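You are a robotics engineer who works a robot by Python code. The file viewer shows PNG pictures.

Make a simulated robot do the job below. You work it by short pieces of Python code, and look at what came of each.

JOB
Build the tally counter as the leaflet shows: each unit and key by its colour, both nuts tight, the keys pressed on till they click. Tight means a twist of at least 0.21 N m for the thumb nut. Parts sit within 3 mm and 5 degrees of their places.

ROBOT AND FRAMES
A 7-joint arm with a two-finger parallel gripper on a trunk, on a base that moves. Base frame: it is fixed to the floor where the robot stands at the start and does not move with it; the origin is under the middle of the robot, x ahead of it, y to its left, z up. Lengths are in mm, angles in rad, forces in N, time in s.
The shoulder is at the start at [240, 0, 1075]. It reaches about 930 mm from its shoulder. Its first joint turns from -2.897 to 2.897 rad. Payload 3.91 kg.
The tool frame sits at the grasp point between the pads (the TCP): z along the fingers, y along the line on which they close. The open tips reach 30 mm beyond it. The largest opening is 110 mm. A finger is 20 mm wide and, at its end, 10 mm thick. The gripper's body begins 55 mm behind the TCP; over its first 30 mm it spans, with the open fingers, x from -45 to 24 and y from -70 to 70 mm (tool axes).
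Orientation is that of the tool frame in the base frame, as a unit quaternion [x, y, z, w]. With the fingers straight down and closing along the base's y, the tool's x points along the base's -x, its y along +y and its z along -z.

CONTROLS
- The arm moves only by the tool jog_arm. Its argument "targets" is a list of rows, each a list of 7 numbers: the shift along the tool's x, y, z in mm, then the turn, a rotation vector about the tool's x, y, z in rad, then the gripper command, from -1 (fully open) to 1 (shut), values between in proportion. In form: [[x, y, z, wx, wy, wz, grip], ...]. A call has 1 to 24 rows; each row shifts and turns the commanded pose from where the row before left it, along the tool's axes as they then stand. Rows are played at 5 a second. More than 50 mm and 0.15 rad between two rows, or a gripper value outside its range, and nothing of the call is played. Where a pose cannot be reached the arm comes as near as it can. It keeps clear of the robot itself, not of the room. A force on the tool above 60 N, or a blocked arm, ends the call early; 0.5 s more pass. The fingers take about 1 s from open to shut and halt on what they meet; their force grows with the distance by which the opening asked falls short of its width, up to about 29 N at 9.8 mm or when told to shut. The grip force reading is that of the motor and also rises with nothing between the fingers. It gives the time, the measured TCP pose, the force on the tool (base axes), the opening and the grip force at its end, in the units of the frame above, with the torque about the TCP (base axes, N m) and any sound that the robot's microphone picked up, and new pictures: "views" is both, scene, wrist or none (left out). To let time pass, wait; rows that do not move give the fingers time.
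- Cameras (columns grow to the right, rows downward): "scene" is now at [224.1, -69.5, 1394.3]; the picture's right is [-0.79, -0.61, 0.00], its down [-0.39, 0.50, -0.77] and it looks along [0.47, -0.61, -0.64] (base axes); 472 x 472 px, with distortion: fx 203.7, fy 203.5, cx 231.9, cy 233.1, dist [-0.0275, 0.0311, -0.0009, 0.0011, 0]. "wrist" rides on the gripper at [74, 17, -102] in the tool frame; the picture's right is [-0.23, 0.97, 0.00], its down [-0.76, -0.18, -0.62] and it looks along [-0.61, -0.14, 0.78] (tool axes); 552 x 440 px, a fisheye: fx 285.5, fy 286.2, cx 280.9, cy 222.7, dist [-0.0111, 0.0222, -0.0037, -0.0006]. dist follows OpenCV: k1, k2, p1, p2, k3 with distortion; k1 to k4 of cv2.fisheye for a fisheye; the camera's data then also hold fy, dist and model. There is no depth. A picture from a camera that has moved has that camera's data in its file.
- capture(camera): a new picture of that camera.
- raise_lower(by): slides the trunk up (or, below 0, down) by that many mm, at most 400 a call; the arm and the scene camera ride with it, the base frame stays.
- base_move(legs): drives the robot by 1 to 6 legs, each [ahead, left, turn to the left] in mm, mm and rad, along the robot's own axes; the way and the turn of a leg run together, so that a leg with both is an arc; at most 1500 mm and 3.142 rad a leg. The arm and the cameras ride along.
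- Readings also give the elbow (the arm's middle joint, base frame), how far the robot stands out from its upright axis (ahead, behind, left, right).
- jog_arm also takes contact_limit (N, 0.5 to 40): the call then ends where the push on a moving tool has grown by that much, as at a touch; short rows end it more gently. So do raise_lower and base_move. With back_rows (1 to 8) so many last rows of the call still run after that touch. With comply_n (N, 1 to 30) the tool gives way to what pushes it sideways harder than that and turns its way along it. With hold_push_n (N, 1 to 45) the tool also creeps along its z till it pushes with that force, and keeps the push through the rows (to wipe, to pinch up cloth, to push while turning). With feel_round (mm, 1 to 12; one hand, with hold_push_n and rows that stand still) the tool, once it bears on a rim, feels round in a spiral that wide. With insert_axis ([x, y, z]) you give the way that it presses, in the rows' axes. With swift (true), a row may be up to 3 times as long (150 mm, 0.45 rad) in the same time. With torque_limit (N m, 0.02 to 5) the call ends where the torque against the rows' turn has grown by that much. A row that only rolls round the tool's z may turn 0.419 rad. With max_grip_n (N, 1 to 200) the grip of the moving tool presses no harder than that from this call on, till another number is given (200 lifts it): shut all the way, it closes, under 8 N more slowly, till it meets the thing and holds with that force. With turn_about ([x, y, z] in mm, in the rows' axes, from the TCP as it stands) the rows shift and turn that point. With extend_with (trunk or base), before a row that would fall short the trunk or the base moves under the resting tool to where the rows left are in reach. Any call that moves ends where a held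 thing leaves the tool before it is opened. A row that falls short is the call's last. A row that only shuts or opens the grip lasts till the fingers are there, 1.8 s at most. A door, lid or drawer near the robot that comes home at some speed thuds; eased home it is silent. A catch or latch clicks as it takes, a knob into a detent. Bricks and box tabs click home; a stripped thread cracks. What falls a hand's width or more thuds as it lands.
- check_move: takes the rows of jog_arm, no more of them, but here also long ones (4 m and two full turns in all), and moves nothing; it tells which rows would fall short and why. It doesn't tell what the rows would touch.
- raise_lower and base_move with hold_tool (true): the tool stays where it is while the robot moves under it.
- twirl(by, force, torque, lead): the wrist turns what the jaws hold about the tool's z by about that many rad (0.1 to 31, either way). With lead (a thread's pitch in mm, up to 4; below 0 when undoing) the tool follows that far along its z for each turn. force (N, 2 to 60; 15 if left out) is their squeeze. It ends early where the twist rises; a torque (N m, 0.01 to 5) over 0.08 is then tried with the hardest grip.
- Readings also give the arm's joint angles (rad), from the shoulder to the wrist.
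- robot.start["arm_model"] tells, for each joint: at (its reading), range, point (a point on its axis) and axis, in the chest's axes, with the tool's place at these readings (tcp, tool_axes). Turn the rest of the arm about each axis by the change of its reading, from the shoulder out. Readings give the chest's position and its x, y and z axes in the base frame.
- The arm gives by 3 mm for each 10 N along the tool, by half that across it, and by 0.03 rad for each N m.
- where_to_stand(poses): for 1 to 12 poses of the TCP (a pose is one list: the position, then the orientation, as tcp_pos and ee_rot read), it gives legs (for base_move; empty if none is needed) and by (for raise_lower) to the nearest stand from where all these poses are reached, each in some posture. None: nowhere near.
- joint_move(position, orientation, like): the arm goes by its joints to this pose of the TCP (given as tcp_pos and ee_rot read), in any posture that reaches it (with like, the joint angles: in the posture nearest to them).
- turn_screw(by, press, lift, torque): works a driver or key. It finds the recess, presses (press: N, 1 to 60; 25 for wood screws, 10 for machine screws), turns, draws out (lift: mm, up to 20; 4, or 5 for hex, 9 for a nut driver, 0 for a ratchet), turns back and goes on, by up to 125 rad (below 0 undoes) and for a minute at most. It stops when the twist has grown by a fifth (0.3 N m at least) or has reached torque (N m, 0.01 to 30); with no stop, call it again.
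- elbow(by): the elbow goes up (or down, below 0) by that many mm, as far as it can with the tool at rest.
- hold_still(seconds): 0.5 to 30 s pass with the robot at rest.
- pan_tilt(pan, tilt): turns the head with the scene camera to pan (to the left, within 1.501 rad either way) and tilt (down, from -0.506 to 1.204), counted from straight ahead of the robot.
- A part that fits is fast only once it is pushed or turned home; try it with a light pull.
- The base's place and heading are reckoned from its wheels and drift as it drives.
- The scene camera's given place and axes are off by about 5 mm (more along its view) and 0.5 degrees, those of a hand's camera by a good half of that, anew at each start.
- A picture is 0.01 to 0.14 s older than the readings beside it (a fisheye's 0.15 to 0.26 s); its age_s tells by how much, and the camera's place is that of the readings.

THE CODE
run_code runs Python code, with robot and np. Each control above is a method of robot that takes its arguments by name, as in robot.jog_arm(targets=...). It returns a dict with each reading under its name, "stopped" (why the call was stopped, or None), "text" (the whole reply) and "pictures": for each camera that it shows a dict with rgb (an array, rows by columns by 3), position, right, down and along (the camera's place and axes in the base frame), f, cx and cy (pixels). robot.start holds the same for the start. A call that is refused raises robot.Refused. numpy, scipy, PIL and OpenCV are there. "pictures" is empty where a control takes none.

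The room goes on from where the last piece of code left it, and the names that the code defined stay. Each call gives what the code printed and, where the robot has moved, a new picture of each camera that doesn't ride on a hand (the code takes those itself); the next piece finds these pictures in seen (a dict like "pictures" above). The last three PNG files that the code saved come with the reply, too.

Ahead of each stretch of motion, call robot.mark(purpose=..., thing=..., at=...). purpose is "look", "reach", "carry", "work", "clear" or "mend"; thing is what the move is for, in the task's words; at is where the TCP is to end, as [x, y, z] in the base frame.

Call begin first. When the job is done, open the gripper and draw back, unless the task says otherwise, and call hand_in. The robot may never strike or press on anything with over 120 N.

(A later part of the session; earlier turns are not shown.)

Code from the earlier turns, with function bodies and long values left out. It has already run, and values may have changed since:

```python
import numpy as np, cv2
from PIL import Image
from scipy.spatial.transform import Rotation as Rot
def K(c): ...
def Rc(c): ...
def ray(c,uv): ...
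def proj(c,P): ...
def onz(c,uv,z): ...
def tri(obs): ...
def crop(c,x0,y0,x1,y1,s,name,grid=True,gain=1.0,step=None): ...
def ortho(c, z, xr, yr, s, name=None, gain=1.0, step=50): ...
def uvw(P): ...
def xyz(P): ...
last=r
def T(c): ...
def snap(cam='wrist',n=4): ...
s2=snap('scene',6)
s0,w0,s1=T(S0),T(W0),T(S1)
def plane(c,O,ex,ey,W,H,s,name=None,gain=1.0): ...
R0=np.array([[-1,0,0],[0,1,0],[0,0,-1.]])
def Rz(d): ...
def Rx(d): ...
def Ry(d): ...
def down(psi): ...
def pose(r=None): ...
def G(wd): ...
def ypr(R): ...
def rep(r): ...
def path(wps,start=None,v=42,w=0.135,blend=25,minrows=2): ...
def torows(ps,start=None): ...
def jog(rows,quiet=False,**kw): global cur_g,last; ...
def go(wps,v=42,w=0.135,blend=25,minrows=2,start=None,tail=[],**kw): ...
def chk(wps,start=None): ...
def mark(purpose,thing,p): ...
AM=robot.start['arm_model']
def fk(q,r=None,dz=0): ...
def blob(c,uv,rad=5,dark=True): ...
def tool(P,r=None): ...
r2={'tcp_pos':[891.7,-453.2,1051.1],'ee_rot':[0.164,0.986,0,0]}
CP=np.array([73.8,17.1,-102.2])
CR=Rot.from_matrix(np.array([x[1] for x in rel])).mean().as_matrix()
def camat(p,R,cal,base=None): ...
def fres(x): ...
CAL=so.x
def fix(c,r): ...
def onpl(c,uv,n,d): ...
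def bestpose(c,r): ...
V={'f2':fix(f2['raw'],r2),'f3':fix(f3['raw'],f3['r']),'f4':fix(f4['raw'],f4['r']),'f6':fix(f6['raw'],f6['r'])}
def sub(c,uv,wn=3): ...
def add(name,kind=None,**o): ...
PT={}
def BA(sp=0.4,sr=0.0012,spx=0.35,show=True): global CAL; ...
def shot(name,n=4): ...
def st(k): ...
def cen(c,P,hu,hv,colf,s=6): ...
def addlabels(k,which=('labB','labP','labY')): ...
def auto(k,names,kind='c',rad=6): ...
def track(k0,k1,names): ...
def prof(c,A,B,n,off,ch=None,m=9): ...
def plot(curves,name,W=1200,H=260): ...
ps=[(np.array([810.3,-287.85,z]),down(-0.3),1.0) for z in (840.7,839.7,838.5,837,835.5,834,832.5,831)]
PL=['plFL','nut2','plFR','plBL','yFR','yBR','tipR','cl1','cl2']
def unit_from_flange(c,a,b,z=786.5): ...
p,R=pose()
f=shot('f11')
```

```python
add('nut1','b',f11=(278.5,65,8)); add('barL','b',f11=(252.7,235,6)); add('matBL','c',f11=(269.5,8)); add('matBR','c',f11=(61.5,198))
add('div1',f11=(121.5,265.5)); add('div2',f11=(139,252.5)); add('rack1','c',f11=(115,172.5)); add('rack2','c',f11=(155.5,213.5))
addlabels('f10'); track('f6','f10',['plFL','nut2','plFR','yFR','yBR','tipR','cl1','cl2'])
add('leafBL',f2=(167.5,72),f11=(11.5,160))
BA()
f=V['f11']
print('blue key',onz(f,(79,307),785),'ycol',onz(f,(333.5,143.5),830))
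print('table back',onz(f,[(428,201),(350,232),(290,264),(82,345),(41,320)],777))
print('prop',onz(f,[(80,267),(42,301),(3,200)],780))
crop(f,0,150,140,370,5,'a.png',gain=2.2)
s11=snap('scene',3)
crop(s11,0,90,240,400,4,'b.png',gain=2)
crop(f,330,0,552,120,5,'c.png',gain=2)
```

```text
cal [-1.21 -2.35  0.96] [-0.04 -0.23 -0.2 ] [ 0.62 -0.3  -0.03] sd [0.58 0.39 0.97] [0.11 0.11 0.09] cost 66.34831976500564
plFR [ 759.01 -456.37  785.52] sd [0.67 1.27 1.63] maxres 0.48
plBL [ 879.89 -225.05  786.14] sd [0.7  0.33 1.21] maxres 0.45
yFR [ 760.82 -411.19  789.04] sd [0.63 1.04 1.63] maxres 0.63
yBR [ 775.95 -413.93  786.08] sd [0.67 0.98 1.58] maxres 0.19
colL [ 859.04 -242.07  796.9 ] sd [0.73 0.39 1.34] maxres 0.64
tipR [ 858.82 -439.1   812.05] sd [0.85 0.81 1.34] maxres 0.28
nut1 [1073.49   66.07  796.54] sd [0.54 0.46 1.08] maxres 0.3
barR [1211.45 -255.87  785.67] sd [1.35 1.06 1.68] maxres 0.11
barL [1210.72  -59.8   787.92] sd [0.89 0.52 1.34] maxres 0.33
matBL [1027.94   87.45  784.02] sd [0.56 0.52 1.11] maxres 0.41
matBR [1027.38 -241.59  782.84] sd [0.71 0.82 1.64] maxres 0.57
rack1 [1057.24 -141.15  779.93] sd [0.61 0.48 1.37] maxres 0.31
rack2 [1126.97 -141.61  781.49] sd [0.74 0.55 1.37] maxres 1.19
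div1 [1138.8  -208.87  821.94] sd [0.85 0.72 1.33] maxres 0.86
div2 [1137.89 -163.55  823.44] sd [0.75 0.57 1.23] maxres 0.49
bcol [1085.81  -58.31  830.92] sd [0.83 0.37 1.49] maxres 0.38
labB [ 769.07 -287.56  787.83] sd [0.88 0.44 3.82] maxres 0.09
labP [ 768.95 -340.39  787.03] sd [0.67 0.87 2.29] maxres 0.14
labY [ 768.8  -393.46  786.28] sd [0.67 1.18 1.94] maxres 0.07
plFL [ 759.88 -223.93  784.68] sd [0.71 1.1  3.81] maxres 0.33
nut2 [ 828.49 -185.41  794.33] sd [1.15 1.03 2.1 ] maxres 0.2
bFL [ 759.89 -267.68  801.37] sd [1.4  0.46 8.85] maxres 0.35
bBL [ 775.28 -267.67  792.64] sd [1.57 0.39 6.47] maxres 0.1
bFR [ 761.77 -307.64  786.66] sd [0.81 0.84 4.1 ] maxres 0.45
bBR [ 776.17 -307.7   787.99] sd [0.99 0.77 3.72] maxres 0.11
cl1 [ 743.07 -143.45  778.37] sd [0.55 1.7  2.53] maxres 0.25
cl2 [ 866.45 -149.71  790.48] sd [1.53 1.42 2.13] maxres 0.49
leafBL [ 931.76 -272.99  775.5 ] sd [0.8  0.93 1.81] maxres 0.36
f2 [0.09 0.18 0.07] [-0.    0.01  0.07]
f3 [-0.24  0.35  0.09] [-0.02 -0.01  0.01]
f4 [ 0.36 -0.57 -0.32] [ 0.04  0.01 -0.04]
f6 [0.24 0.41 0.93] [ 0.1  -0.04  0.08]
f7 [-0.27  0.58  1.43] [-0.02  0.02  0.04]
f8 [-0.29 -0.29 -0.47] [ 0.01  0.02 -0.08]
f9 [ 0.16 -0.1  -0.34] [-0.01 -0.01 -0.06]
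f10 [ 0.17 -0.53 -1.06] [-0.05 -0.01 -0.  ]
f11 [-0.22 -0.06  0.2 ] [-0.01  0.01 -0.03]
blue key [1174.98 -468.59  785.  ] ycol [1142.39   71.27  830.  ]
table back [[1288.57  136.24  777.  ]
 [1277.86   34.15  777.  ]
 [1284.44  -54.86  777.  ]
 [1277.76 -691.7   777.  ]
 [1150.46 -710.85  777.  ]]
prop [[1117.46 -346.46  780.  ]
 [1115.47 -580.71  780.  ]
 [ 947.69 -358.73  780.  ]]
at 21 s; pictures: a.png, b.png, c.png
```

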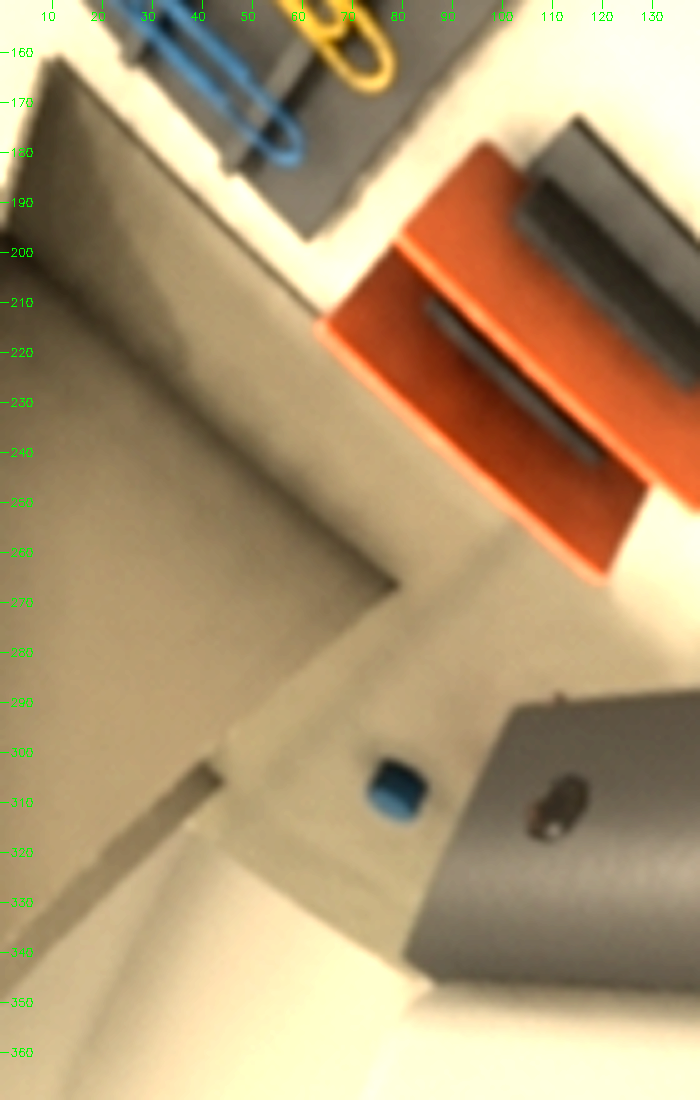

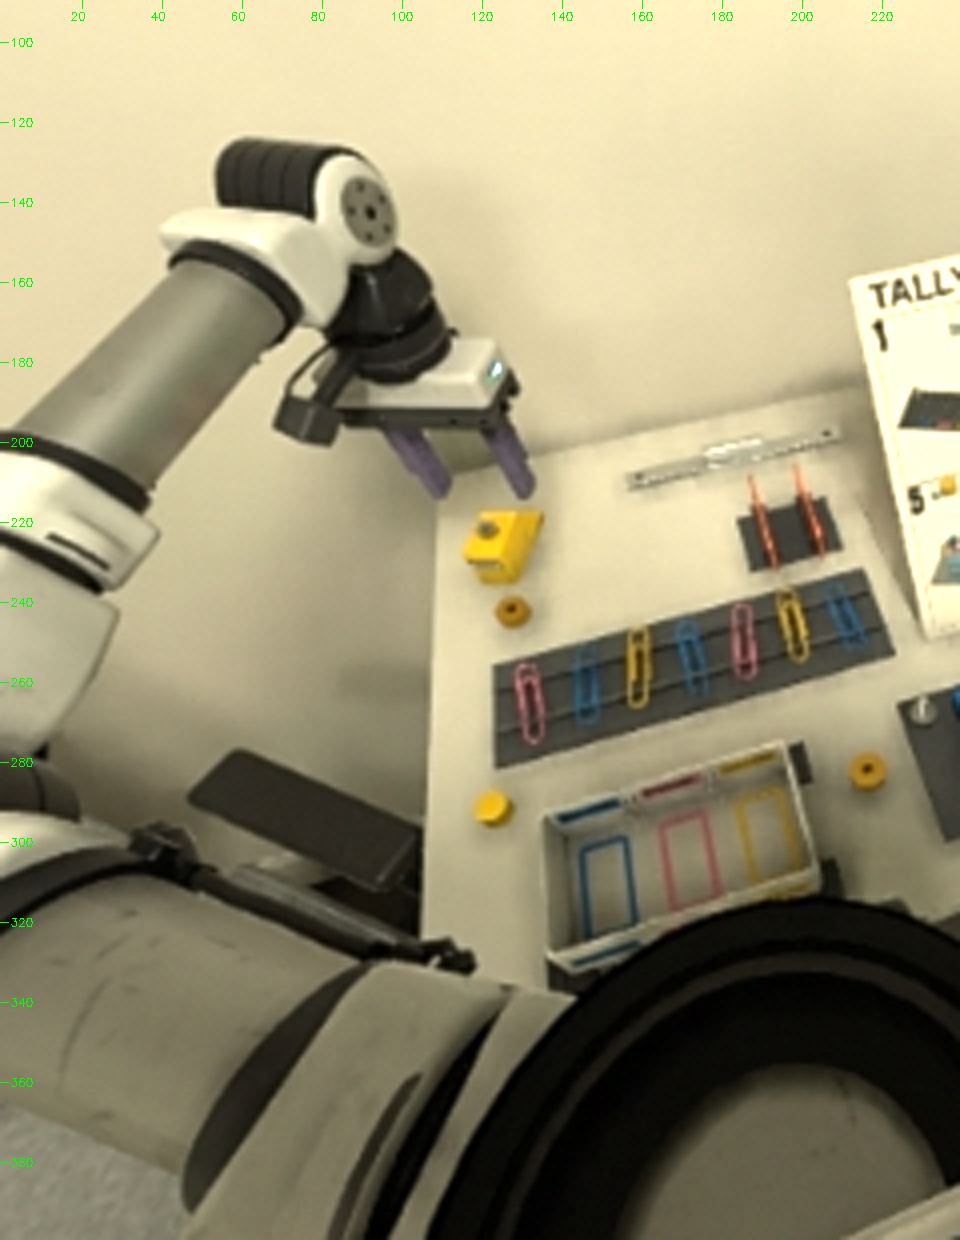

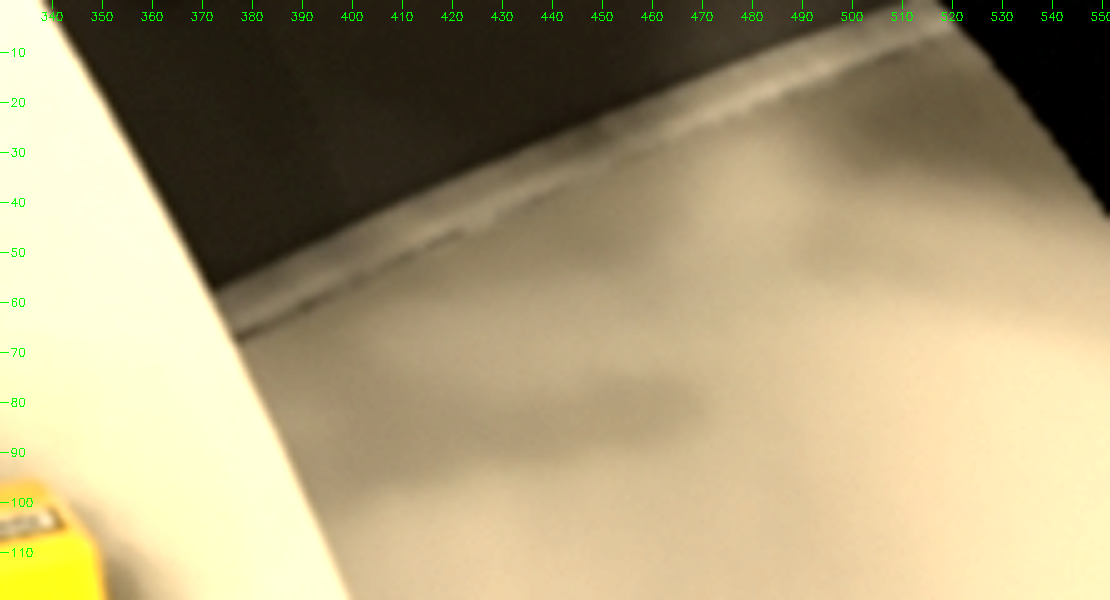

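```python
f=V['f11']
print('skirting foot',onz(f,[(373,57),(440,27),(497,1)],0))
for zz in (60,80,100): print('skirt top',zz,onz(f,[(378,68),(445,36),(510,8)],zz)[:,0])
print('gusset',onpl(f,[(80,267),(60,285),(42,301),(20,321),(1,339)],[0,1,0],-346))
print('gusset2',onz(f,(45,306),780))
# leaflet left edge from f2
print('leaf edge',onpl(V['f2'],[(167.5,72),(156,140),(148,205)],[-0.065,1,0],-0.065*931.8-273))
print('leaf TL w0',onpl(w0,[(51,227.5),(29,365)],[-0.065,1,0],-0.065*931.8-273))
print('leaf bottom',onz(V['f10'],[(328,231),(240,246),(130,274),(60,284)],778))
def spheres(q,r=None,dz=0,sh=np.zeros(3),wd=60):
    p,R,pts,ax=fk(q,r,dz); S=[]
    W=pts[5]; a5=ax[4]; a6=ax[5]; E=pts[3]
    for t in np.arange(0.2,1.01,0.1): S.append((pts[1]+(E-pts[1])*t,62,'upper'))
    for t in (-25,25): S.append((E+ax[3]*t,55,'elbow'))
    for d in np.arange(220,350,25): S.append((W-a5*d,52,'fore0'))
    for d in np.arange(80,220,15): S.append((W-a5*d,38,'tube'))
    for t in (-22,0,22):
        S.append((W-a5*58+a6*t,38,'fork'));S.append((W-a5*30+a6*t*1.1,36,'fork'))
    for t in (-30,-15,0,15,30): S.append((W+a6*t,36,'wrist'))
    for z in (-175,-155,-135,-120): S.append((p+R@[0,0,z],38,'flange'))
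    for y in (-40,-20,0,20,40):
        for x in (-24,2):
            for z in (-74,-92): S.append((p+R@[x,y,z],25,'body'))
    for sg in (-1,1):
        S.append((p+R@[0,sg*(wd/2+6),-55],16,'carr'))
        for z in (-40,-25,-10): S.append((p+R@[0,sg*(wd/2+6),z],12,'finger'))
        for z in (5,20): S.append((p+R@[0,sg*(wd/2+4),z],10.5,'finger'))
    S.append((p+R@(CP-CR[:,2]*13),26,'cam')); S.append((p+R@[55,12,-125],20,'cam'))
    return np.array([s[0] for s in S])+sh,np.array([s[1] for s in S]),[s[2] for s in S]
def overlay(c,q,name,box,s=4,wd=60,r=None):
    C,Rr,_=spheres(q,r,wd=wd); x0,y0,x1,y1=box
    a=np.clip(cv2.resize(c['rgb'][y0:y1,x0:x1],None,fx=s,fy=s,interpolation=cv2.INTER_CUBIC)*1.8,0,255).astype(np.uint8).copy()
    m=np.zeros(a.shape[:2],np.uint8)
    for P,rad in zip(C,Rr):
        d=P-c['position'];L=np.linalg.norm(d);d/=L
        if d@c['along']<0.6: continue
        e1=np.cross(d,[0,0,1]);e1/=np.linalg.norm(e1);e2=np.cross(d,e1);t=np.linspace(0,6.283,40)
        uv=proj(c,P+rad/np.sqrt(1-(rad/L)**2)*(np.outer(np.cos(t),e1)+np.outer(np.sin(t),e2)))
        cv2.fillPoly(m,[((uv-[x0,y0]+0.5)*s).astype(np.int32)],255)
    cn,_=cv2.findContours(m,cv2.RETR_LIST,cv2.CHAIN_APPROX_NONE); cv2.drawContours(a,cn,-1,(255,0,0),1)
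    Image.fromarray(a).save(name)
overlay(s11,last['joint angles'],'a.png',(0,100,200,320),5,58)
overlay(s2,r2['joint angles'],'b.png',(0,40,230,260),5,110)
```

```text
skirting foot [[1292.46  317.75    0.  ]
 [1296.68  616.66    0.  ]
 [1284.5   925.73    0.  ]]
skirt top 60 [1320.89 1319.47 1313.5 ]
skirt top 80 [1315.31 1313.92 1308.08]
skirt top 100 [1309.74 1308.38 1302.66]
gusset [[1117.39 -346.    780.27]
 [1104.02 -346.    829.45]
 [1092.28 -346.    869.32]
 [1078.6  -346.    914.59]
 [1067.34 -346.    951.8 ]]
gusset2 [1128.75 -595.2   780.  ]
leaf edge [[ 931.33 -273.03  774.86]
 [ 992.22 -269.07  880.62]
 [1029.85 -266.63  950.96]]
leaf TL w0 [[ 925.97 -273.38  780.13]
 [1072.2  -263.87 1042.01]]
leaf bottom [[ 934.91 -268.82  778.  ]
 [ 934.39 -364.22  778.  ]
 [ 952.61 -530.87  778.  ]
 [ 956.23 -701.2   778.  ]]
at 21 s; pictures: a.png, b.png
```

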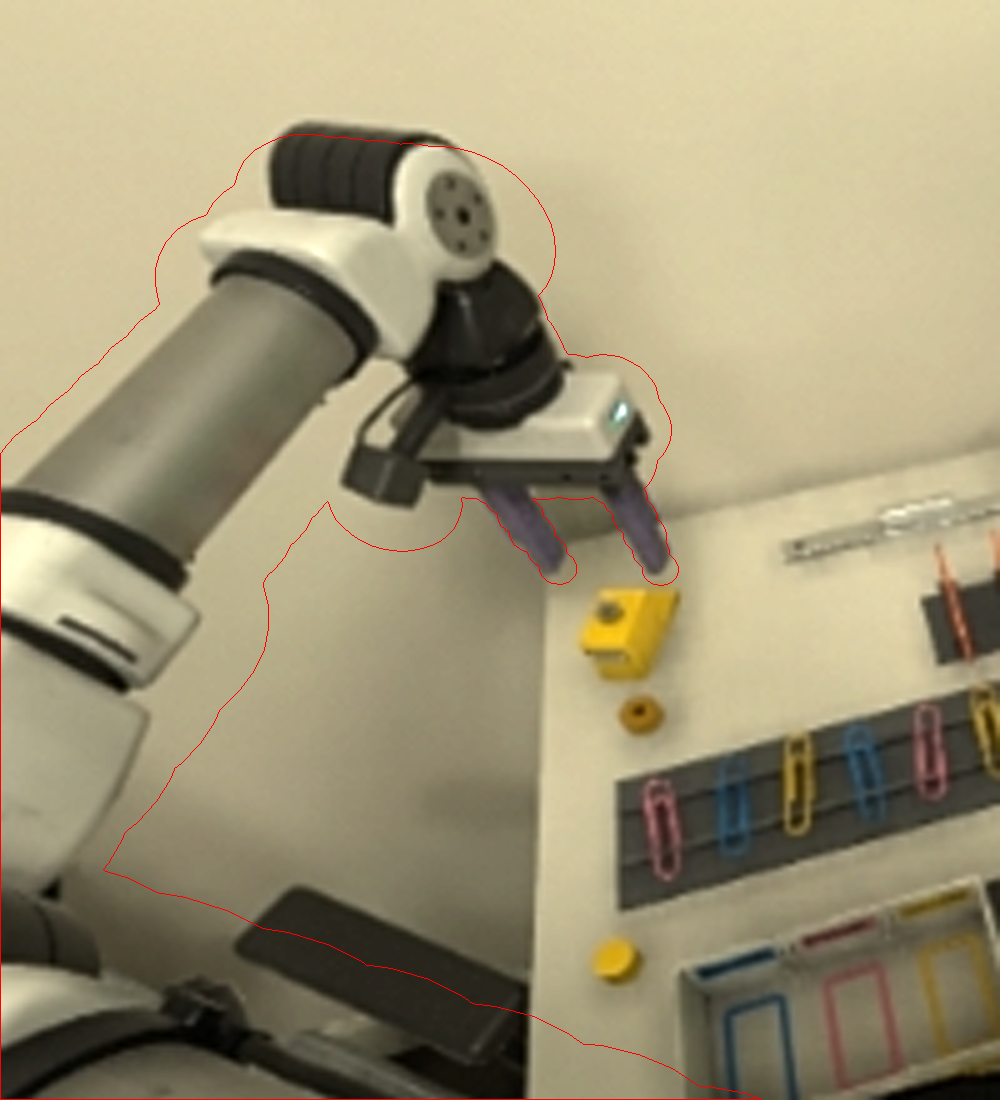

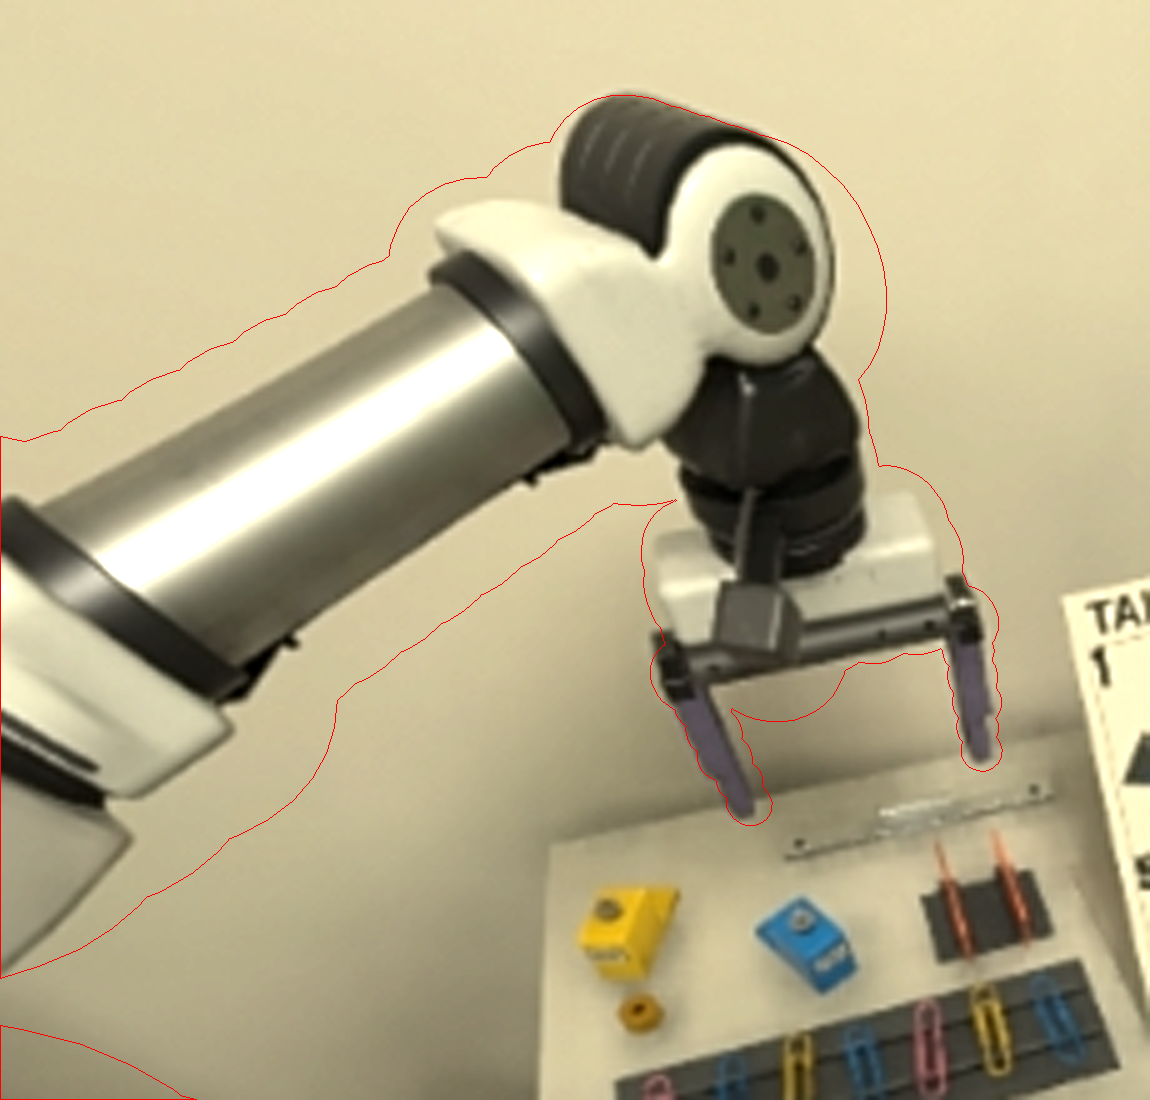

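```python
LO=np.array([a[0] for a in AM['range']]);HI=np.array([a[1] for a in AM['range']])
def jac(q,r=None,dz=0):
    p,R,pts,ax=fk(q,r,dz); return p,R,np.r_[np.cross(ax,p-pts).T/1000,ax.T],pts
def ikstep(q,pt,Rt,r=None,dz=0,it=8):
    q=np.array(q,float)
    for i in range(it):
        p,R,J,_=jac(q,r,dz); e=np.r_[(pt-p)/1000,Rot.from_matrix(Rt@R.T).as_rotvec()]
        if np.linalg.norm(e)<1e-4: break
        dq=J.T@np.linalg.solve(J@J.T+1e-5*np.eye(6),e); q+=dq*min(1,0.25/np.abs(dq).max())
    return q,np.linalg.norm(e)
def sim(q,ps,r=None,dz=0,sh=np.zeros(3)):
    o=[]
    for p,R,g in ps:
        q,e=ikstep(q,p-sh,R,r,dz); o.append((q,e))
    return o
# test the posture guess against the last move
q=V['f10']['r']['joint angles']; ps=path([([850,-240,935],down(-3)),([1113,44,930.5],down(-20))],st('f10'))
print(sim(q,ps)[-1],last['joint angles'])
q=V['f4']['r']['joint angles']; ps=path([([1087.5,-58.6,900],None),([1060,-80,945],down(25)),([850,-262,945],down(3)),([806,-294,897],down(0))],st('f4'))
print(sim(q,ps)[-1],V['f6']['r']['joint angles'])
LO_=np.array([931.5,-273,777.]); Lx=Rz(3.3)@[0,-1,0]; Ly=Rz(3.3)@[np.sin(np.radians(29.5)),0,np.cos(np.radians(29.5))]; Ln=np.cross(Lx,Ly)
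def dbox(C,O,A,lo,hi):
    q=(C-O)@A; d=np.maximum(np.array(lo)-q,q-np.array(hi)); return np.linalg.norm(np.maximum(d,0),axis=1)+np.minimum(d.max(1),0)
def dseg(C,a,b):
    a,b=np.array(a,float),np.array(b,float); t=np.clip((C-a)@(b-a)/((b-a)@(b-a)),0,1); return np.linalg.norm(C-a-t[:,None]*(b-a),axis=1)
I3=np.eye(3);Z3=np.zeros(3)
OBS={'leaf':lambda C:dbox(C,LO_,np.array([Lx,Ly,Ln]).T,[0,0,-5],[435,312,3]),
 'gusset':lambda C:np.minimum(dseg(C,[1120,-349,780],[1055,-353,1000]),dseg(C,[1132,-598,780],[1068,-602,1000]))-4,
 'wall':lambda C:1300-C[:,0],
 'rack':lambda C:dbox(C,Z3,I3,[1035,-232,770],[1142,-140,826]),
 'box':lambda C:dbox(C,Z3,I3,[745,-150,770],[868,70,845]),
 'bar':lambda C:dbox(C,Z3,I3,[1198,-270,770],[1224,-45,812])}
def clear(q,r=None,dz=0,sh=Z3,wd=60,skip=()):
    C,Rr,nm=spheres(q,r,dz,sh,wd); o={}
    for k,fn in OBS.items():
        if k in skip: continue
        d=fn(C)-Rr; i=d.argmin(); o[k]=(int(d[i]),nm[i])
    d=np.where(np.array(nm)=='finger',999,dbox(C,Z3,I3,[700,-710,700],[1290,140,777])-Rr); i=d.argmin(); o['table']=(int(d[i]),nm[i])
    return o
def tilted(psi,t): return Rz(psi)@Ry(t)@R0    # t>0: wrist leans away from the camera's side
print(unit_from_flange(V['f3'],(46.3,189),(35.3,165.3)), tilted(0,30)[:,2])
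q0=np.array(V['f3']['r']['joint angles'])
for sh in ([0,0,0],[60,0,0],[60,60,0],[30,80,0]):
  for dz in (0,93):
    print('--',sh,dz); sh=np.array(sh,float)
    for nm,P,psi,t in [('pink',[1211.4,-389.5,811],106.4,25),('pink',[1211.4,-389.5,811],106.4,35),('pink',[1211.4,-389.5,811],106.4,42),('key',[1175,-469,790],80,45),('key',[1175,-469,790],80,55),('yellow',[1144,71.5,811],-19.3,0)]:
        R=tilted(psi,t); P=np.array(P)-R[:,2]*18
        q,e=sim(q0,path([(P,R)],(V['f3']['p']+sh+[0,0,dz],V['f3']['R'])),None,dz,sh)[-1]
        c=clear(q,None,dz,sh,50); print(nm,t,q,round(e,3),{k:v for k,v in c.items() if v[0]<70} if nm!='yellow' else '')
```

```text
(array([-1.03,  1.68,  1.54,  1.51,  1.46,  1.61,  3.02]), np.float64(3.425284451326774e-07)) [-1.019, 1.607, 1.459, 1.508, 1.545, 1.689, 3.011]
(array([-0.59,  1.79,  1.55,  2.47,  1.42,  1.41,  1.28]), np.float64(7.179385500196904e-07)) [-0.592, 1.794, 1.552, 2.475, 1.417, 1.407, 1.279]
(array([1211.59, -390.26,  786.5 ]), np.float64(106.23511534988207), np.float64(34.611834113027385)) [-0.5   0.   -0.87]
-- [0, 0, 0] 0
pink 25 [-0.25  1.49  1.62  1.1   1.42  1.1   0.5 ] 0.0 {'leaf': (9, 'fork'), 'gusset': (35, 'body'), 'wall': (35, 'body'), 'bar': (63, 'body')}
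pink 35 [-0.35  1.43  1.59  1.19  1.39  0.96  0.55] 0.0 {'leaf': (17, 'fork'), 'gusset': (31, 'body'), 'wall': (39, 'body'), 'bar': (47, 'body')}
pink 42 [-0.4   1.37  1.57  1.24  1.37  0.87  0.61] 0.0 {'leaf': (31, 'fork'), 'gusset': (29, 'body'), 'wall': (42, 'body'), 'rack': (69, 'body'), 'bar': (35, 'body'), 'table': (61, 'body')}
key 45 [-0.13  1.31  1.46  0.89  1.11  1.12  1.21] 0.0 {'leaf': (31, 'tube'), 'gusset': (25, 'body'), 'wall': (44, 'body'), 'box': (69, 'elbow'), 'table': (36, 'body')}
key 55 [-0.16  1.24  1.4   0.86  1.    1.11  1.35] 0.0 {'leaf': (53, 'tube'), 'gusset': (19, 'body'), 'wall': (42, 'body'), 'rack': (46, 'fork'), 'box': (45, 'elbow'), 'bar': (45, 'wrist'), 'table': (21, 'body')}
yellow 0 [-0.96  1.56  1.67  1.33  1.56  1.47  3.12] 0.0 
-- [0. 0. 0.] 93
pink 25 [-0.21  1.34  1.65  1.    1.49  1.    0.57] 0.0 {'leaf': (6, 'fork'), 'gusset': (35, 'body'), 'wall': (35, 'body'), 'bar': (63, 'body')}
pink 35 [-0.31  1.28  1.61  1.08  1.45  0.88  0.65] 0.0 {'leaf': (12, 'fork'), 'gusset': (31, 'body'), 'wall': (39, 'body'), 'bar': (47, 'body')}
pink 42 [-0.36  1.22  1.59  1.11  1.41  0.8   0.74] 0.0 {'leaf': (26, 'fork'), 'gusset': (29, 'body'), 'wall': (42, 'body'), 'rack': (69, 'body'), 'bar': (35, 'body'), 'table': (61, 'body')}
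key 45 [-0.03  1.19  1.44  0.66  1.11  1.09  1.4 ] 0.0 {'leaf': (9, 'tube'), 'gusset': (25, 'body'), 'wall': (44, 'body'), 'table': (36, 'body')}
key 55 [-0.01  1.13  1.35  0.56  0.97  1.13  1.58] 0.0 {'leaf': (25, 'tube'), 'gusset': (19, 'body'), 'wall': (42, 'body'), 'rack': (53, 'fork'), 'bar': (45, 'wrist'), 'table': (21, 'body')}
yellow 0 [-0.93  1.45  1.77  1.26  1.63  1.34  3.14] 0.0 
-- [60, 0, 0] 0
pink 25 [-0.38  1.5   1.66  1.41  1.5   1.06  0.29] 0.0 {'leaf': (15, 'fork'), 'gusset': (35, 'body'), 'wall': (35, 'body'), 'bar': (63, 'body')}
pink 35 [-0.47  1.44  1.64  1.49  1.51  0.91  0.34] 0.0 {'leaf': (26, 'fork'), 'gusset': (31, 'body'), 'wall': (39, 'body'), 'bar': (47, 'body')}
pink 42 [-0.53  1.38  1.63  1.52  1.5   0.81  0.4 ] 0.0 {'leaf': (39, 'fork'), 'gusset': (29, 'body'), 'wall': (42, 'body'), 'rack': (69, 'body'), 'bar': (35, 'body'), 'table': (61, 'body')}
key 45 [-0.3   1.29  1.54  1.25  1.21  1.01  1.01] 0.0 {'leaf': (58, 'tube'), 'gusset': (25, 'body'), 'wall': (42, 'wrist'), 'table': (36, 'body')}
key 55 [-0.33  1.2   1.49  1.23  1.1   0.98  1.16] 0.0 {'gusset': (19, 'body'), 'wall': (42, 'body'), 'rack': (49, 'fork'), 'box': (55, 'elbow'), 'bar': (47, 'wrist'), 'table': (21, 'body')}
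yellow 0 [-1.13  1.57  1.68  1.6   1.57  1.46  3.02] 0.0 
-- [60.  0.  0.] 93
pink 25 [-0.35  1.35  1.71  1.33  1.61  0.97  0.34] 0.0 {'leaf': (12, 'fork'), 'gusset': (35, 'body'), 'wall': (35, 'body'), 'bar': (63, 'body')}
pink 35 [-0.45  1.28  1.69  1.39  1.6   0.83  0.42] 0.0 {'leaf': (21, 'fork'), 'gusset': (31, 'body'), 'wall': (39, 'body'), 'bar': (47, 'body')}
pink 42 [-0.5   1.22  1.67  1.42  1.57  0.74  0.51] 0.0 {'leaf': (36, 'fork'), 'gusset': (29, 'body'), 'wall': (42, 'body'), 'rack': (69, 'body'), 'bar': (35, 'body'), 'table': (61, 'body')}
key 45 [-0.25  1.15  1.55  1.1   1.24  0.96  1.16] 0.0 {'leaf': (43, 'tube'), 'gusset': (25, 'body'), 'wall': (44, 'body'), 'table': (36, 'body')}
key 55 [-0.27  1.06  1.48  1.05  1.11  0.97  1.34] 0.0 {'leaf': (64, 'tube'), 'gusset': (19, 'body'), 'wall': (42, 'body'), 'rack': (52, 'fork'), 'bar': (45, 'wrist'), 'table': (21, 'body')}
yellow 0 [-1.1   1.47  1.81  1.53  1.67  1.33  3.03] 0.0 
-- [60, 60, 0] 0
pink 25 [-0.23  1.5   1.65  1.3   1.51  1.05  0.25] 0.0 {'leaf': (17, 'fork'), 'gusset': (35, 'body'), 'wall': (35, 'body'), 'bar': (63, 'body')}
pink 35 [-0.33  1.44  1.64  1.4   1.53  0.89  0.27] 0.0 {'leaf': (29, 'fork'), 'gusset': (31, 'body'), 'wall': (39, 'body'), 'bar': (47, 'body')}
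pink 42 [-0.38  1.39  1.63  1.45  1.53  0.78  0.31] 0.0 {'leaf': (41, 'fork'), 'gusset': (29, 'body'), 'wall': (42, 'body'), 'rack': (69, 'body'), 'bar': (35, 'body'), 'table': (61, 'body')}
key 45 [-0.14  1.3   1.51  1.13  1.21  0.98  0.99] 0.0 {'leaf': (59, 'fork'), 'gusset': (25, 'body'), 'wall': (42, 'wrist'), 'table': (36, 'body')}
key 55 [-0.18  1.21  1.46  1.12  1.11  0.94  1.14] 0.0 {'gusset': (19, 'body'), 'wall': (42, 'wrist'), 'rack': (50, 'fork'), 'box': (65, 'elbow'), 'bar': (47, 'wrist'), 'table': (21, 'body')}
yellow 0 [-1.06  1.58  1.68  1.67  1.57  1.46  2.88] 0.0 
-- [60. 60.  0.] 93
pink 25 [-0.2   1.35  1.69  1.22  1.61  0.96  0.3 ] 0.0 {'leaf': (13, 'fork'), 'gusset': (35, 'body'), 'wall': (35, 'body'), 'bar': (63, 'body')}
pink 35 [-0.3   1.29  1.68  1.3   1.62  0.81  0.35] 0.0 {'leaf': (24, 'fork'), 'gusset': (31, 'body'), 'wall': (39, 'body'), 'bar': (47, 'body')}
pink 42 [-0.36  1.23  1.66  1.34  1.6   0.71  0.42] 0.0 {'leaf': (38, 'fork'), 'gusset': (29, 'body'), 'wall': (42, 'body'), 'rack': (69, 'body'), 'bar': (35, 'body'), 'table': (61, 'body')}
key 45 [-0.08  1.16  1.51  0.96  1.23  0.94  1.15] 0.0 {'leaf': (45, 'tube'), 'gusset': (25, 'body'), 'wall': (44, 'body'), 'table': (36, 'body')}
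key 55 [-0.1   1.08  1.43  0.92  1.1   0.93  1.34] 0.0 {'leaf': (67, 'tube'), 'gusset': (19, 'body'), 'wall': (42, 'body'), 'rack': (53, 'fork'), 'bar': (46, 'wrist'), 'table': (21, 'body')}
yellow 0 [-1.03  1.47  1.82  1.61  1.68  1.33  2.89] 0.0 
-- [30, 80, 0] 0
pink 25 [-0.12  1.5   1.63  1.1   1.46  1.07  0.35] 0.0 {'leaf': (13, 'fork'), 'gusset': (35, 'body'), 'wall': (35, 'body'), 'bar': (63, 'body')}
pink 35 [-0.22  1.44  1.61  1.22  1.47  0.91  0.37] 0.0 {'leaf': (25, 'fork'), 'gusset': (31, 'body'), 'wall': (39, 'body'), 'bar': (47, 'body')}
pink 42 [-0.28  1.39  1.6   1.27  1.46  0.8   0.41] 0.0 {'leaf': (38, 'fork'), 'gusset': (29, 'body'), 'wall': (42, 'body'), 'rack': (69, 'body'), 'bar': (35, 'body'), 'table': (61, 'body')}
key 45 [-0.    1.31  1.46  0.88  1.15  1.04  1.1 ] 0.0 {'leaf': (47, 'tube'), 'gusset': (25, 'body'), 'wall': (44, 'body'), 'table': (36, 'body')}
key 55 [-0.04  1.23  1.4   0.88  1.05  1.    1.25] 0.0 {'gusset': (19, 'body'), 'wall': (42, 'body'), 'rack': (48, 'fork'), 'box': (57, 'elbow'), 'bar': (46, 'wrist'), 'table': (21, 'body')}
yellow 0 [-0.96  1.57  1.68  1.56  1.57  1.46  2.88] 0.0 
-- [30. 80.  0.] 93
pink 25 [-0.08  1.35  1.66  1.    1.54  0.97  0.42] 0.0 {'leaf': (10, 'fork'), 'gusset': (35, 'body'), 'wall': (35, 'body'), 'bar': (63, 'body')}
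pink 35 [-0.18  1.29  1.63  1.1   1.53  0.82  0.47] 0.0 {'leaf': (19, 'fork'), 'gusset': (31, 'body'), 'wall': (39, 'body'), 'bar': (47, 'body')}
pink 42 [-0.24  1.23  1.61  1.15  1.51  0.73  0.54] 0.0 {'leaf': (34, 'fork'), 'gusset': (29, 'body'), 'wall': (42, 'body'), 'rack': (69, 'body'), 'bar': (35, 'body'), 'table': (61, 'body')}
key 45 [0.1  1.19 1.43 0.65 1.14 1.01 1.31] 0.0 {'leaf': (25, 'tube'), 'gusset': (25, 'body'), 'wall': (44, 'body'), 'table': (36, 'body')}
key 55 [0.1  1.12 1.34 0.59 1.01 1.02 1.49] 0.0 {'leaf': (46, 'tube'), 'gusset': (19, 'body'), 'wall': (42, 'body'), 'rack': (54, 'fork'), 'bar': (45, 'wrist'), 'table': (21, 'body')}
yellow 0 [-0.93  1.46  1.8   1.5   1.66  1.33  2.9 ] 0.0
at 21 s; pictures: none, as the robot has not moved
```

```python
mark('reach','yellow unit',[1144,71.5,828])
last=robot.base_move(legs=[[38,55,0]]); rep(last); print(last['robot x, y, heading'])
f=shot('f12')
crop(f,0,0,552,440,2,'a.png',gain=1.4)
for n in ('nut1','barL','matBL','matBR','div1','div2','rack1','rack2','leafBL'): print(n,proj(f,PT[n]))
ortho(f,823,(1090,1200),(20,130),9,'b.png',1.4,10);
```

```text
t 22.4 p [1152.52   97.64  929.6 ] ypr [-20.03   0.33   0.25] F [ 0.29 -0.53 -1.3 ] M [-0.01 -0.   -0.01] w 57.5 gf 0.1 stopped None
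  q [-1.019, 1.607, 1.459, 1.51, 1.545, 1.689, 3.007] elbow [ 819.77  232.28 1093.6 ]
[324.3, -175.3, -0.335]
f12 [1152.06   97.87  930.05] [-20.     0.27   0.25]
nut1 [196.36  65.65]
barL [195.33 233.21]
matBL [188.27   8.65]
matBR [ 28.84 198.82]
div1 [ 79.3  261.17]
div2 [ 92.35 248.66]
rack1 [ 70.78 173.57]
rack2 [108.61 213.26]
leafBL [-13.53 162.97]
at 22 s; pictures: scene, a.png, b.png
```

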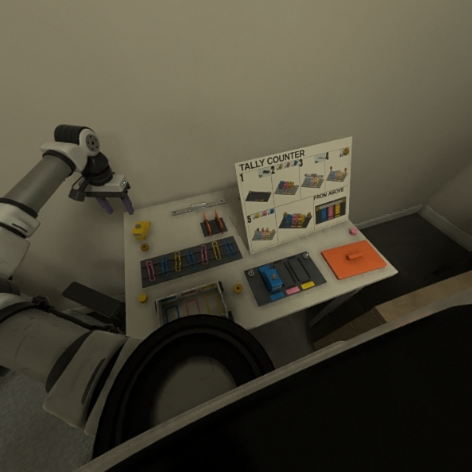

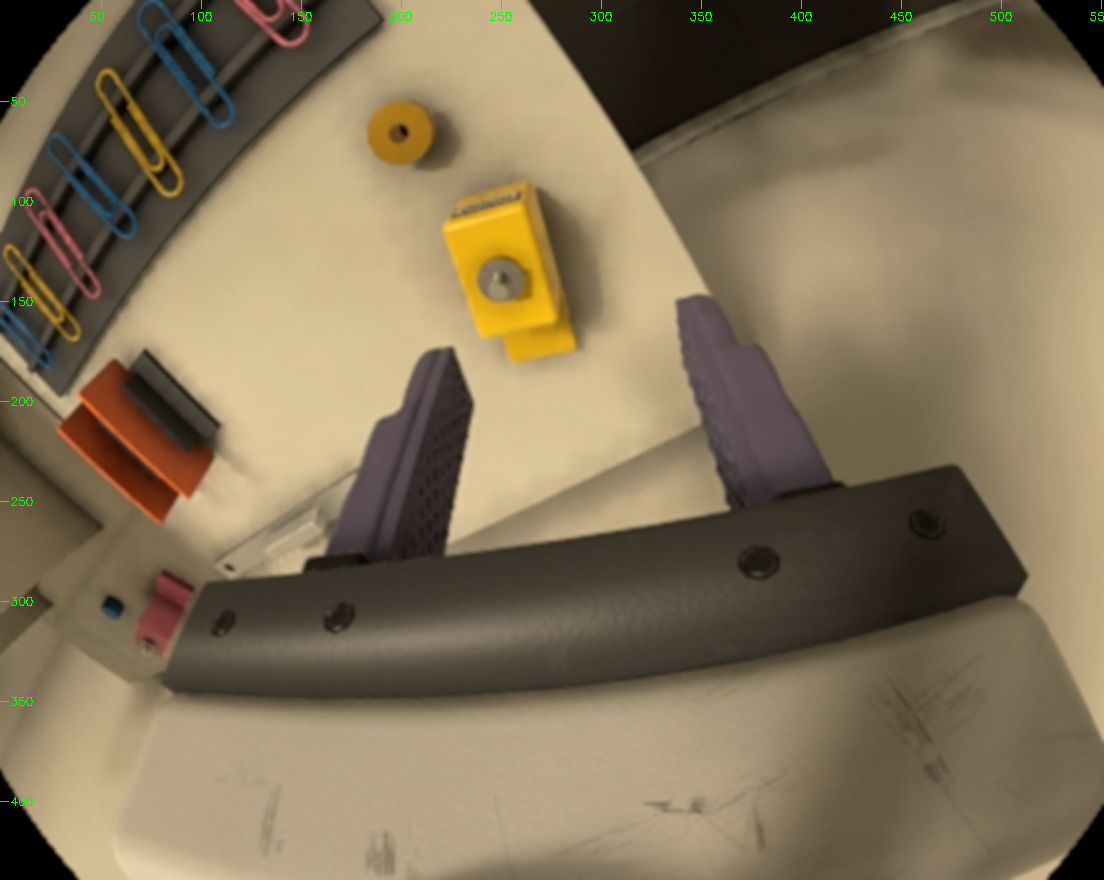

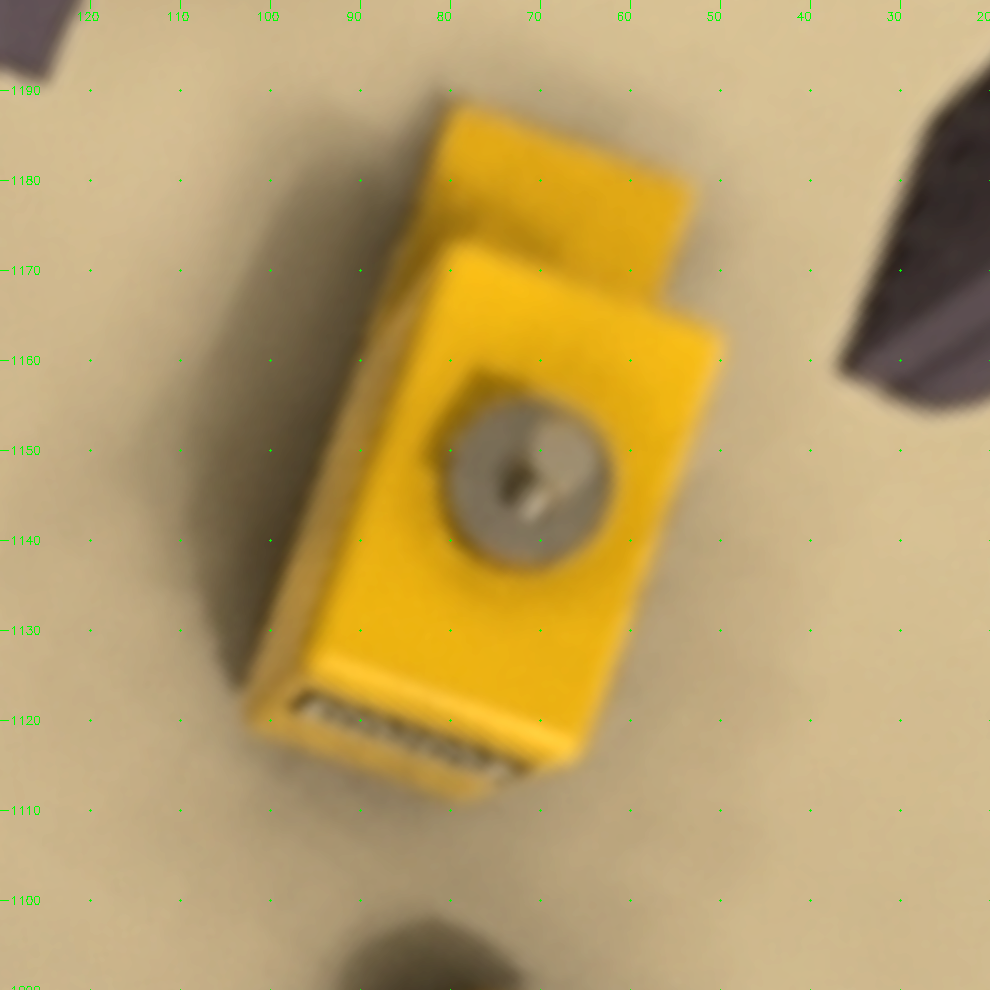

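```python
def plan(wps,start=None,wd=60,skip=(),show=False,**kw):
    ps=path(wps,start,**kw); o=sim(last['joint angles'],ps); best={}
    for (q,e),a in zip(o,ps):
        c=clear(q,wd=wd,skip=skip)
        if show: print(a[0],q,{k:v for k,v in c.items() if v[0]<50})
        for k,v in c.items():
            if k not in best or v[0]<best[k][0]: best[k]=v
    Q=np.array([x[0] for x in o]); print('rows',len(ps),'min clear',best,'\n joint margin',np.minimum(Q-LO,HI-Q).min(0),'end',Q[-1])
    rows=torows(ps,start)
    if len(rows)>24: rows=torows([ps[i] for i in np.linspace(0,len(ps)-1,24).round().astype(int)],start)
    t=robot.check_move(targets=rows)['text']; print(t); return t.startswith('every row')
wps=[([1144.4,72.5,882],down(-19.3),G(58)),([1144.4,72.5,828],None)]
if plan(wps,st('f12'),v=30):
    go(wps,start=st('f12'),v=30)
    shot('f13')
    jog([[0,0,0,0,0,0,1]])
    f=shot('f14')
    crop(V['f13'],0,0,552,440,2,'a.png',gain=1.4)
    crop(f,150,90,430,320,4,'b.png',gain=1.4)
```

```text
rows 6 min clear {'leaf': (277, 'wrist'), 'gusset': (354, 'body'), 'wall': (87, 'body'), 'rack': (158, 'body'), 'box': (153, 'upper'), 'bar': (96, 'finger'), 'table': (89, 'carr')} 
 joint margin [1.84 0.57 0.98 0.98 1.19 0.33 0.01] end [-1.02  1.47  1.58  1.58  1.67  1.56  2.93]
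every row is in reach
t 23.9 p [1143.64   72.96  828.3 ] ypr [-19.67  -0.15  -0.07] F [-0.52  0.56  1.1 ] M [-0.03  0.01  0.  ] w 57.5 gf 0.0 stopped None
  q [-1.023, 1.482, 1.588, 1.58, 1.66, 1.55, 2.934] elbow [ 819.87  233.48 1043.  ]
  > joints allow a turn about the tool's z of: [0.0, -6.109]
  err [-0.76  0.46  0.3 ] [-0.11 -0.11 -0.37] rows 6
f13 [1144.28   73.18  829.14] [-19.58  -0.2   -0.08]
t 25.1 p [1143.44   73.21  828.  ] ypr [-19.42  -0.25  -0.03] F [-0.22 -0.29  0.2 ] M [ 0.02 -0.   -0.01] w 33.6 gf 28.9 stopped None
  q [-1.023, 1.482, 1.59, 1.581, 1.66, 1.548, 2.93] elbow [ 819.87  233.48 1043.  ]
  > mean force: [-0.3, -0.19, 0.09]
  > joints allow a turn about the tool's z of: [0.0, -6.109]
f14 [1143.82   72.93  828.44] [-19.36  -0.27  -0.04]
at 25 s; pictures: scene, a.png, b.png
```

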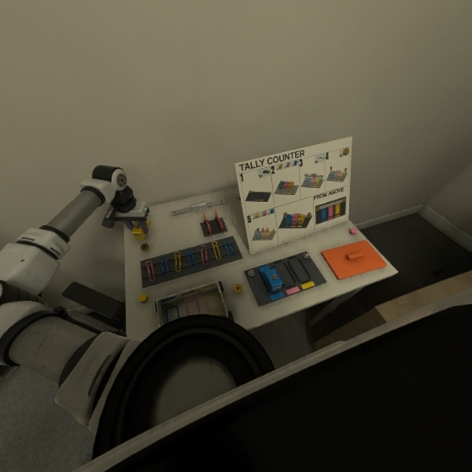

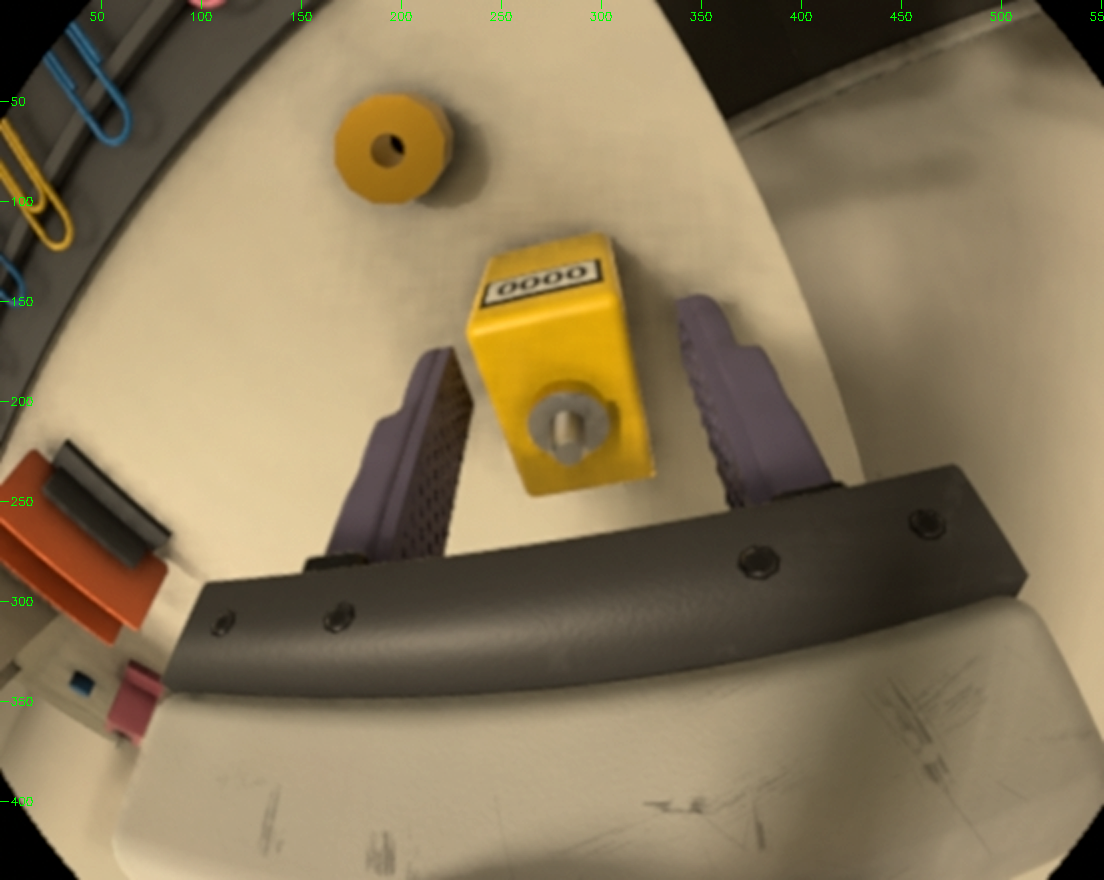

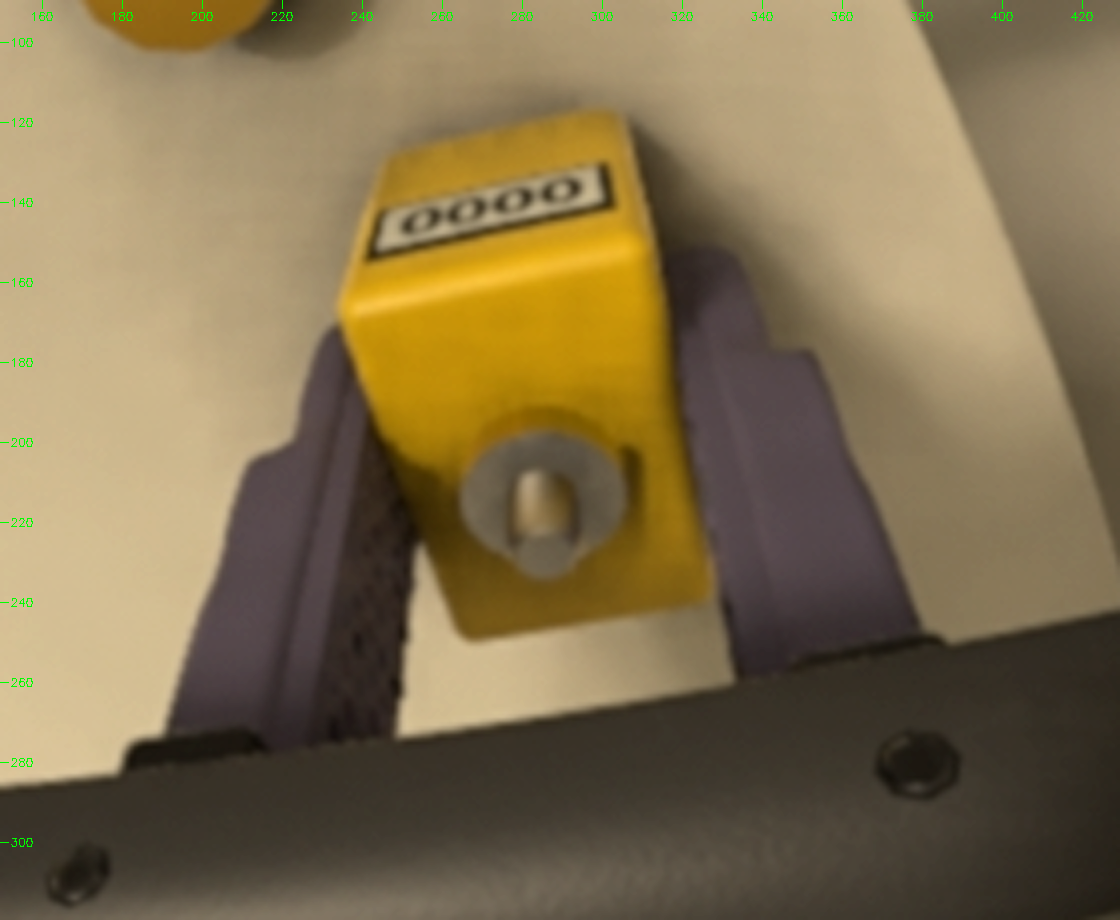

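```python
ct=camat(np.zeros(3),np.eye(3),CAL,V['f14'])
print(onpl(ct,[(284.7,212),(285.7,214.3)],[0,0,1],-3.3), onpl(ct,[(271.7,139),(272.5,141.9)],[0,0,1],20))
mark('carry','yellow unit',[808,-391.5,838])
wps=[([1144,73,900],None),([1110,40,940],down(-15)),([880,-225,940],down(-3)),([815,-385,935],down(-0.3)),([808,-391.5,900],down(-0.3)),([808,-391.5,852],None)]
if plan(wps,st('f14'),wd=34,blend=30):
    go(wps,start=st('f14'),blend=30)
    f=shot('f15')
    crop(f,0,0,552,440,2,'a.png',gain=1.6)
    ortho(f,786,(750,890),(-470,-260),5.5,'b.png',2.2,10)
```

```text
[[ 1.31  0.09 -3.3 ]
 [ 0.02  0.24 -3.3 ]] [[25.83 -0.16 20.  ]
 [24.35 -0.15 20.  ]]
rows 20 min clear {'leaf': (88, 'body'), 'gusset': (144, 'body'), 'wall': (95, 'body'), 'rack': (96, 'finger'), 'box': (77, 'finger'), 'bar': (105, 'finger'), 'table': (106, 'carr')} 
 joint margin [1.81 0.4  0.89 0.18 1.22 0.32 0.07] end [-0.06  1.67  1.68  2.19  1.55  1.42  1.03]
every row is in reach
t 29.5 p [ 806.51 -391.45  850.8 ] ypr [-0.44 -0.09  0.13] F [-0.32 -0.01 -0.5 ] M [-0.02 -0.01  0.01] w 33.6 gf 28.8 stopped None
  q [-0.052, 1.667, 1.682, 2.194, 1.559, 1.426, 1.025] elbow [ 965.86  -71.28 1110.  ]
  > joints allow a turn about the tool's z of: [1.92, -4.014]
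  err [-1.49  0.05 -1.2 ] [ 0.13 -0.09 -0.14] rows 20
f15 [ 807.22 -392.61  851.26] [-0.46 -0.13  0.12]
at 30 s; pictures: scene, a.png, b.png
```

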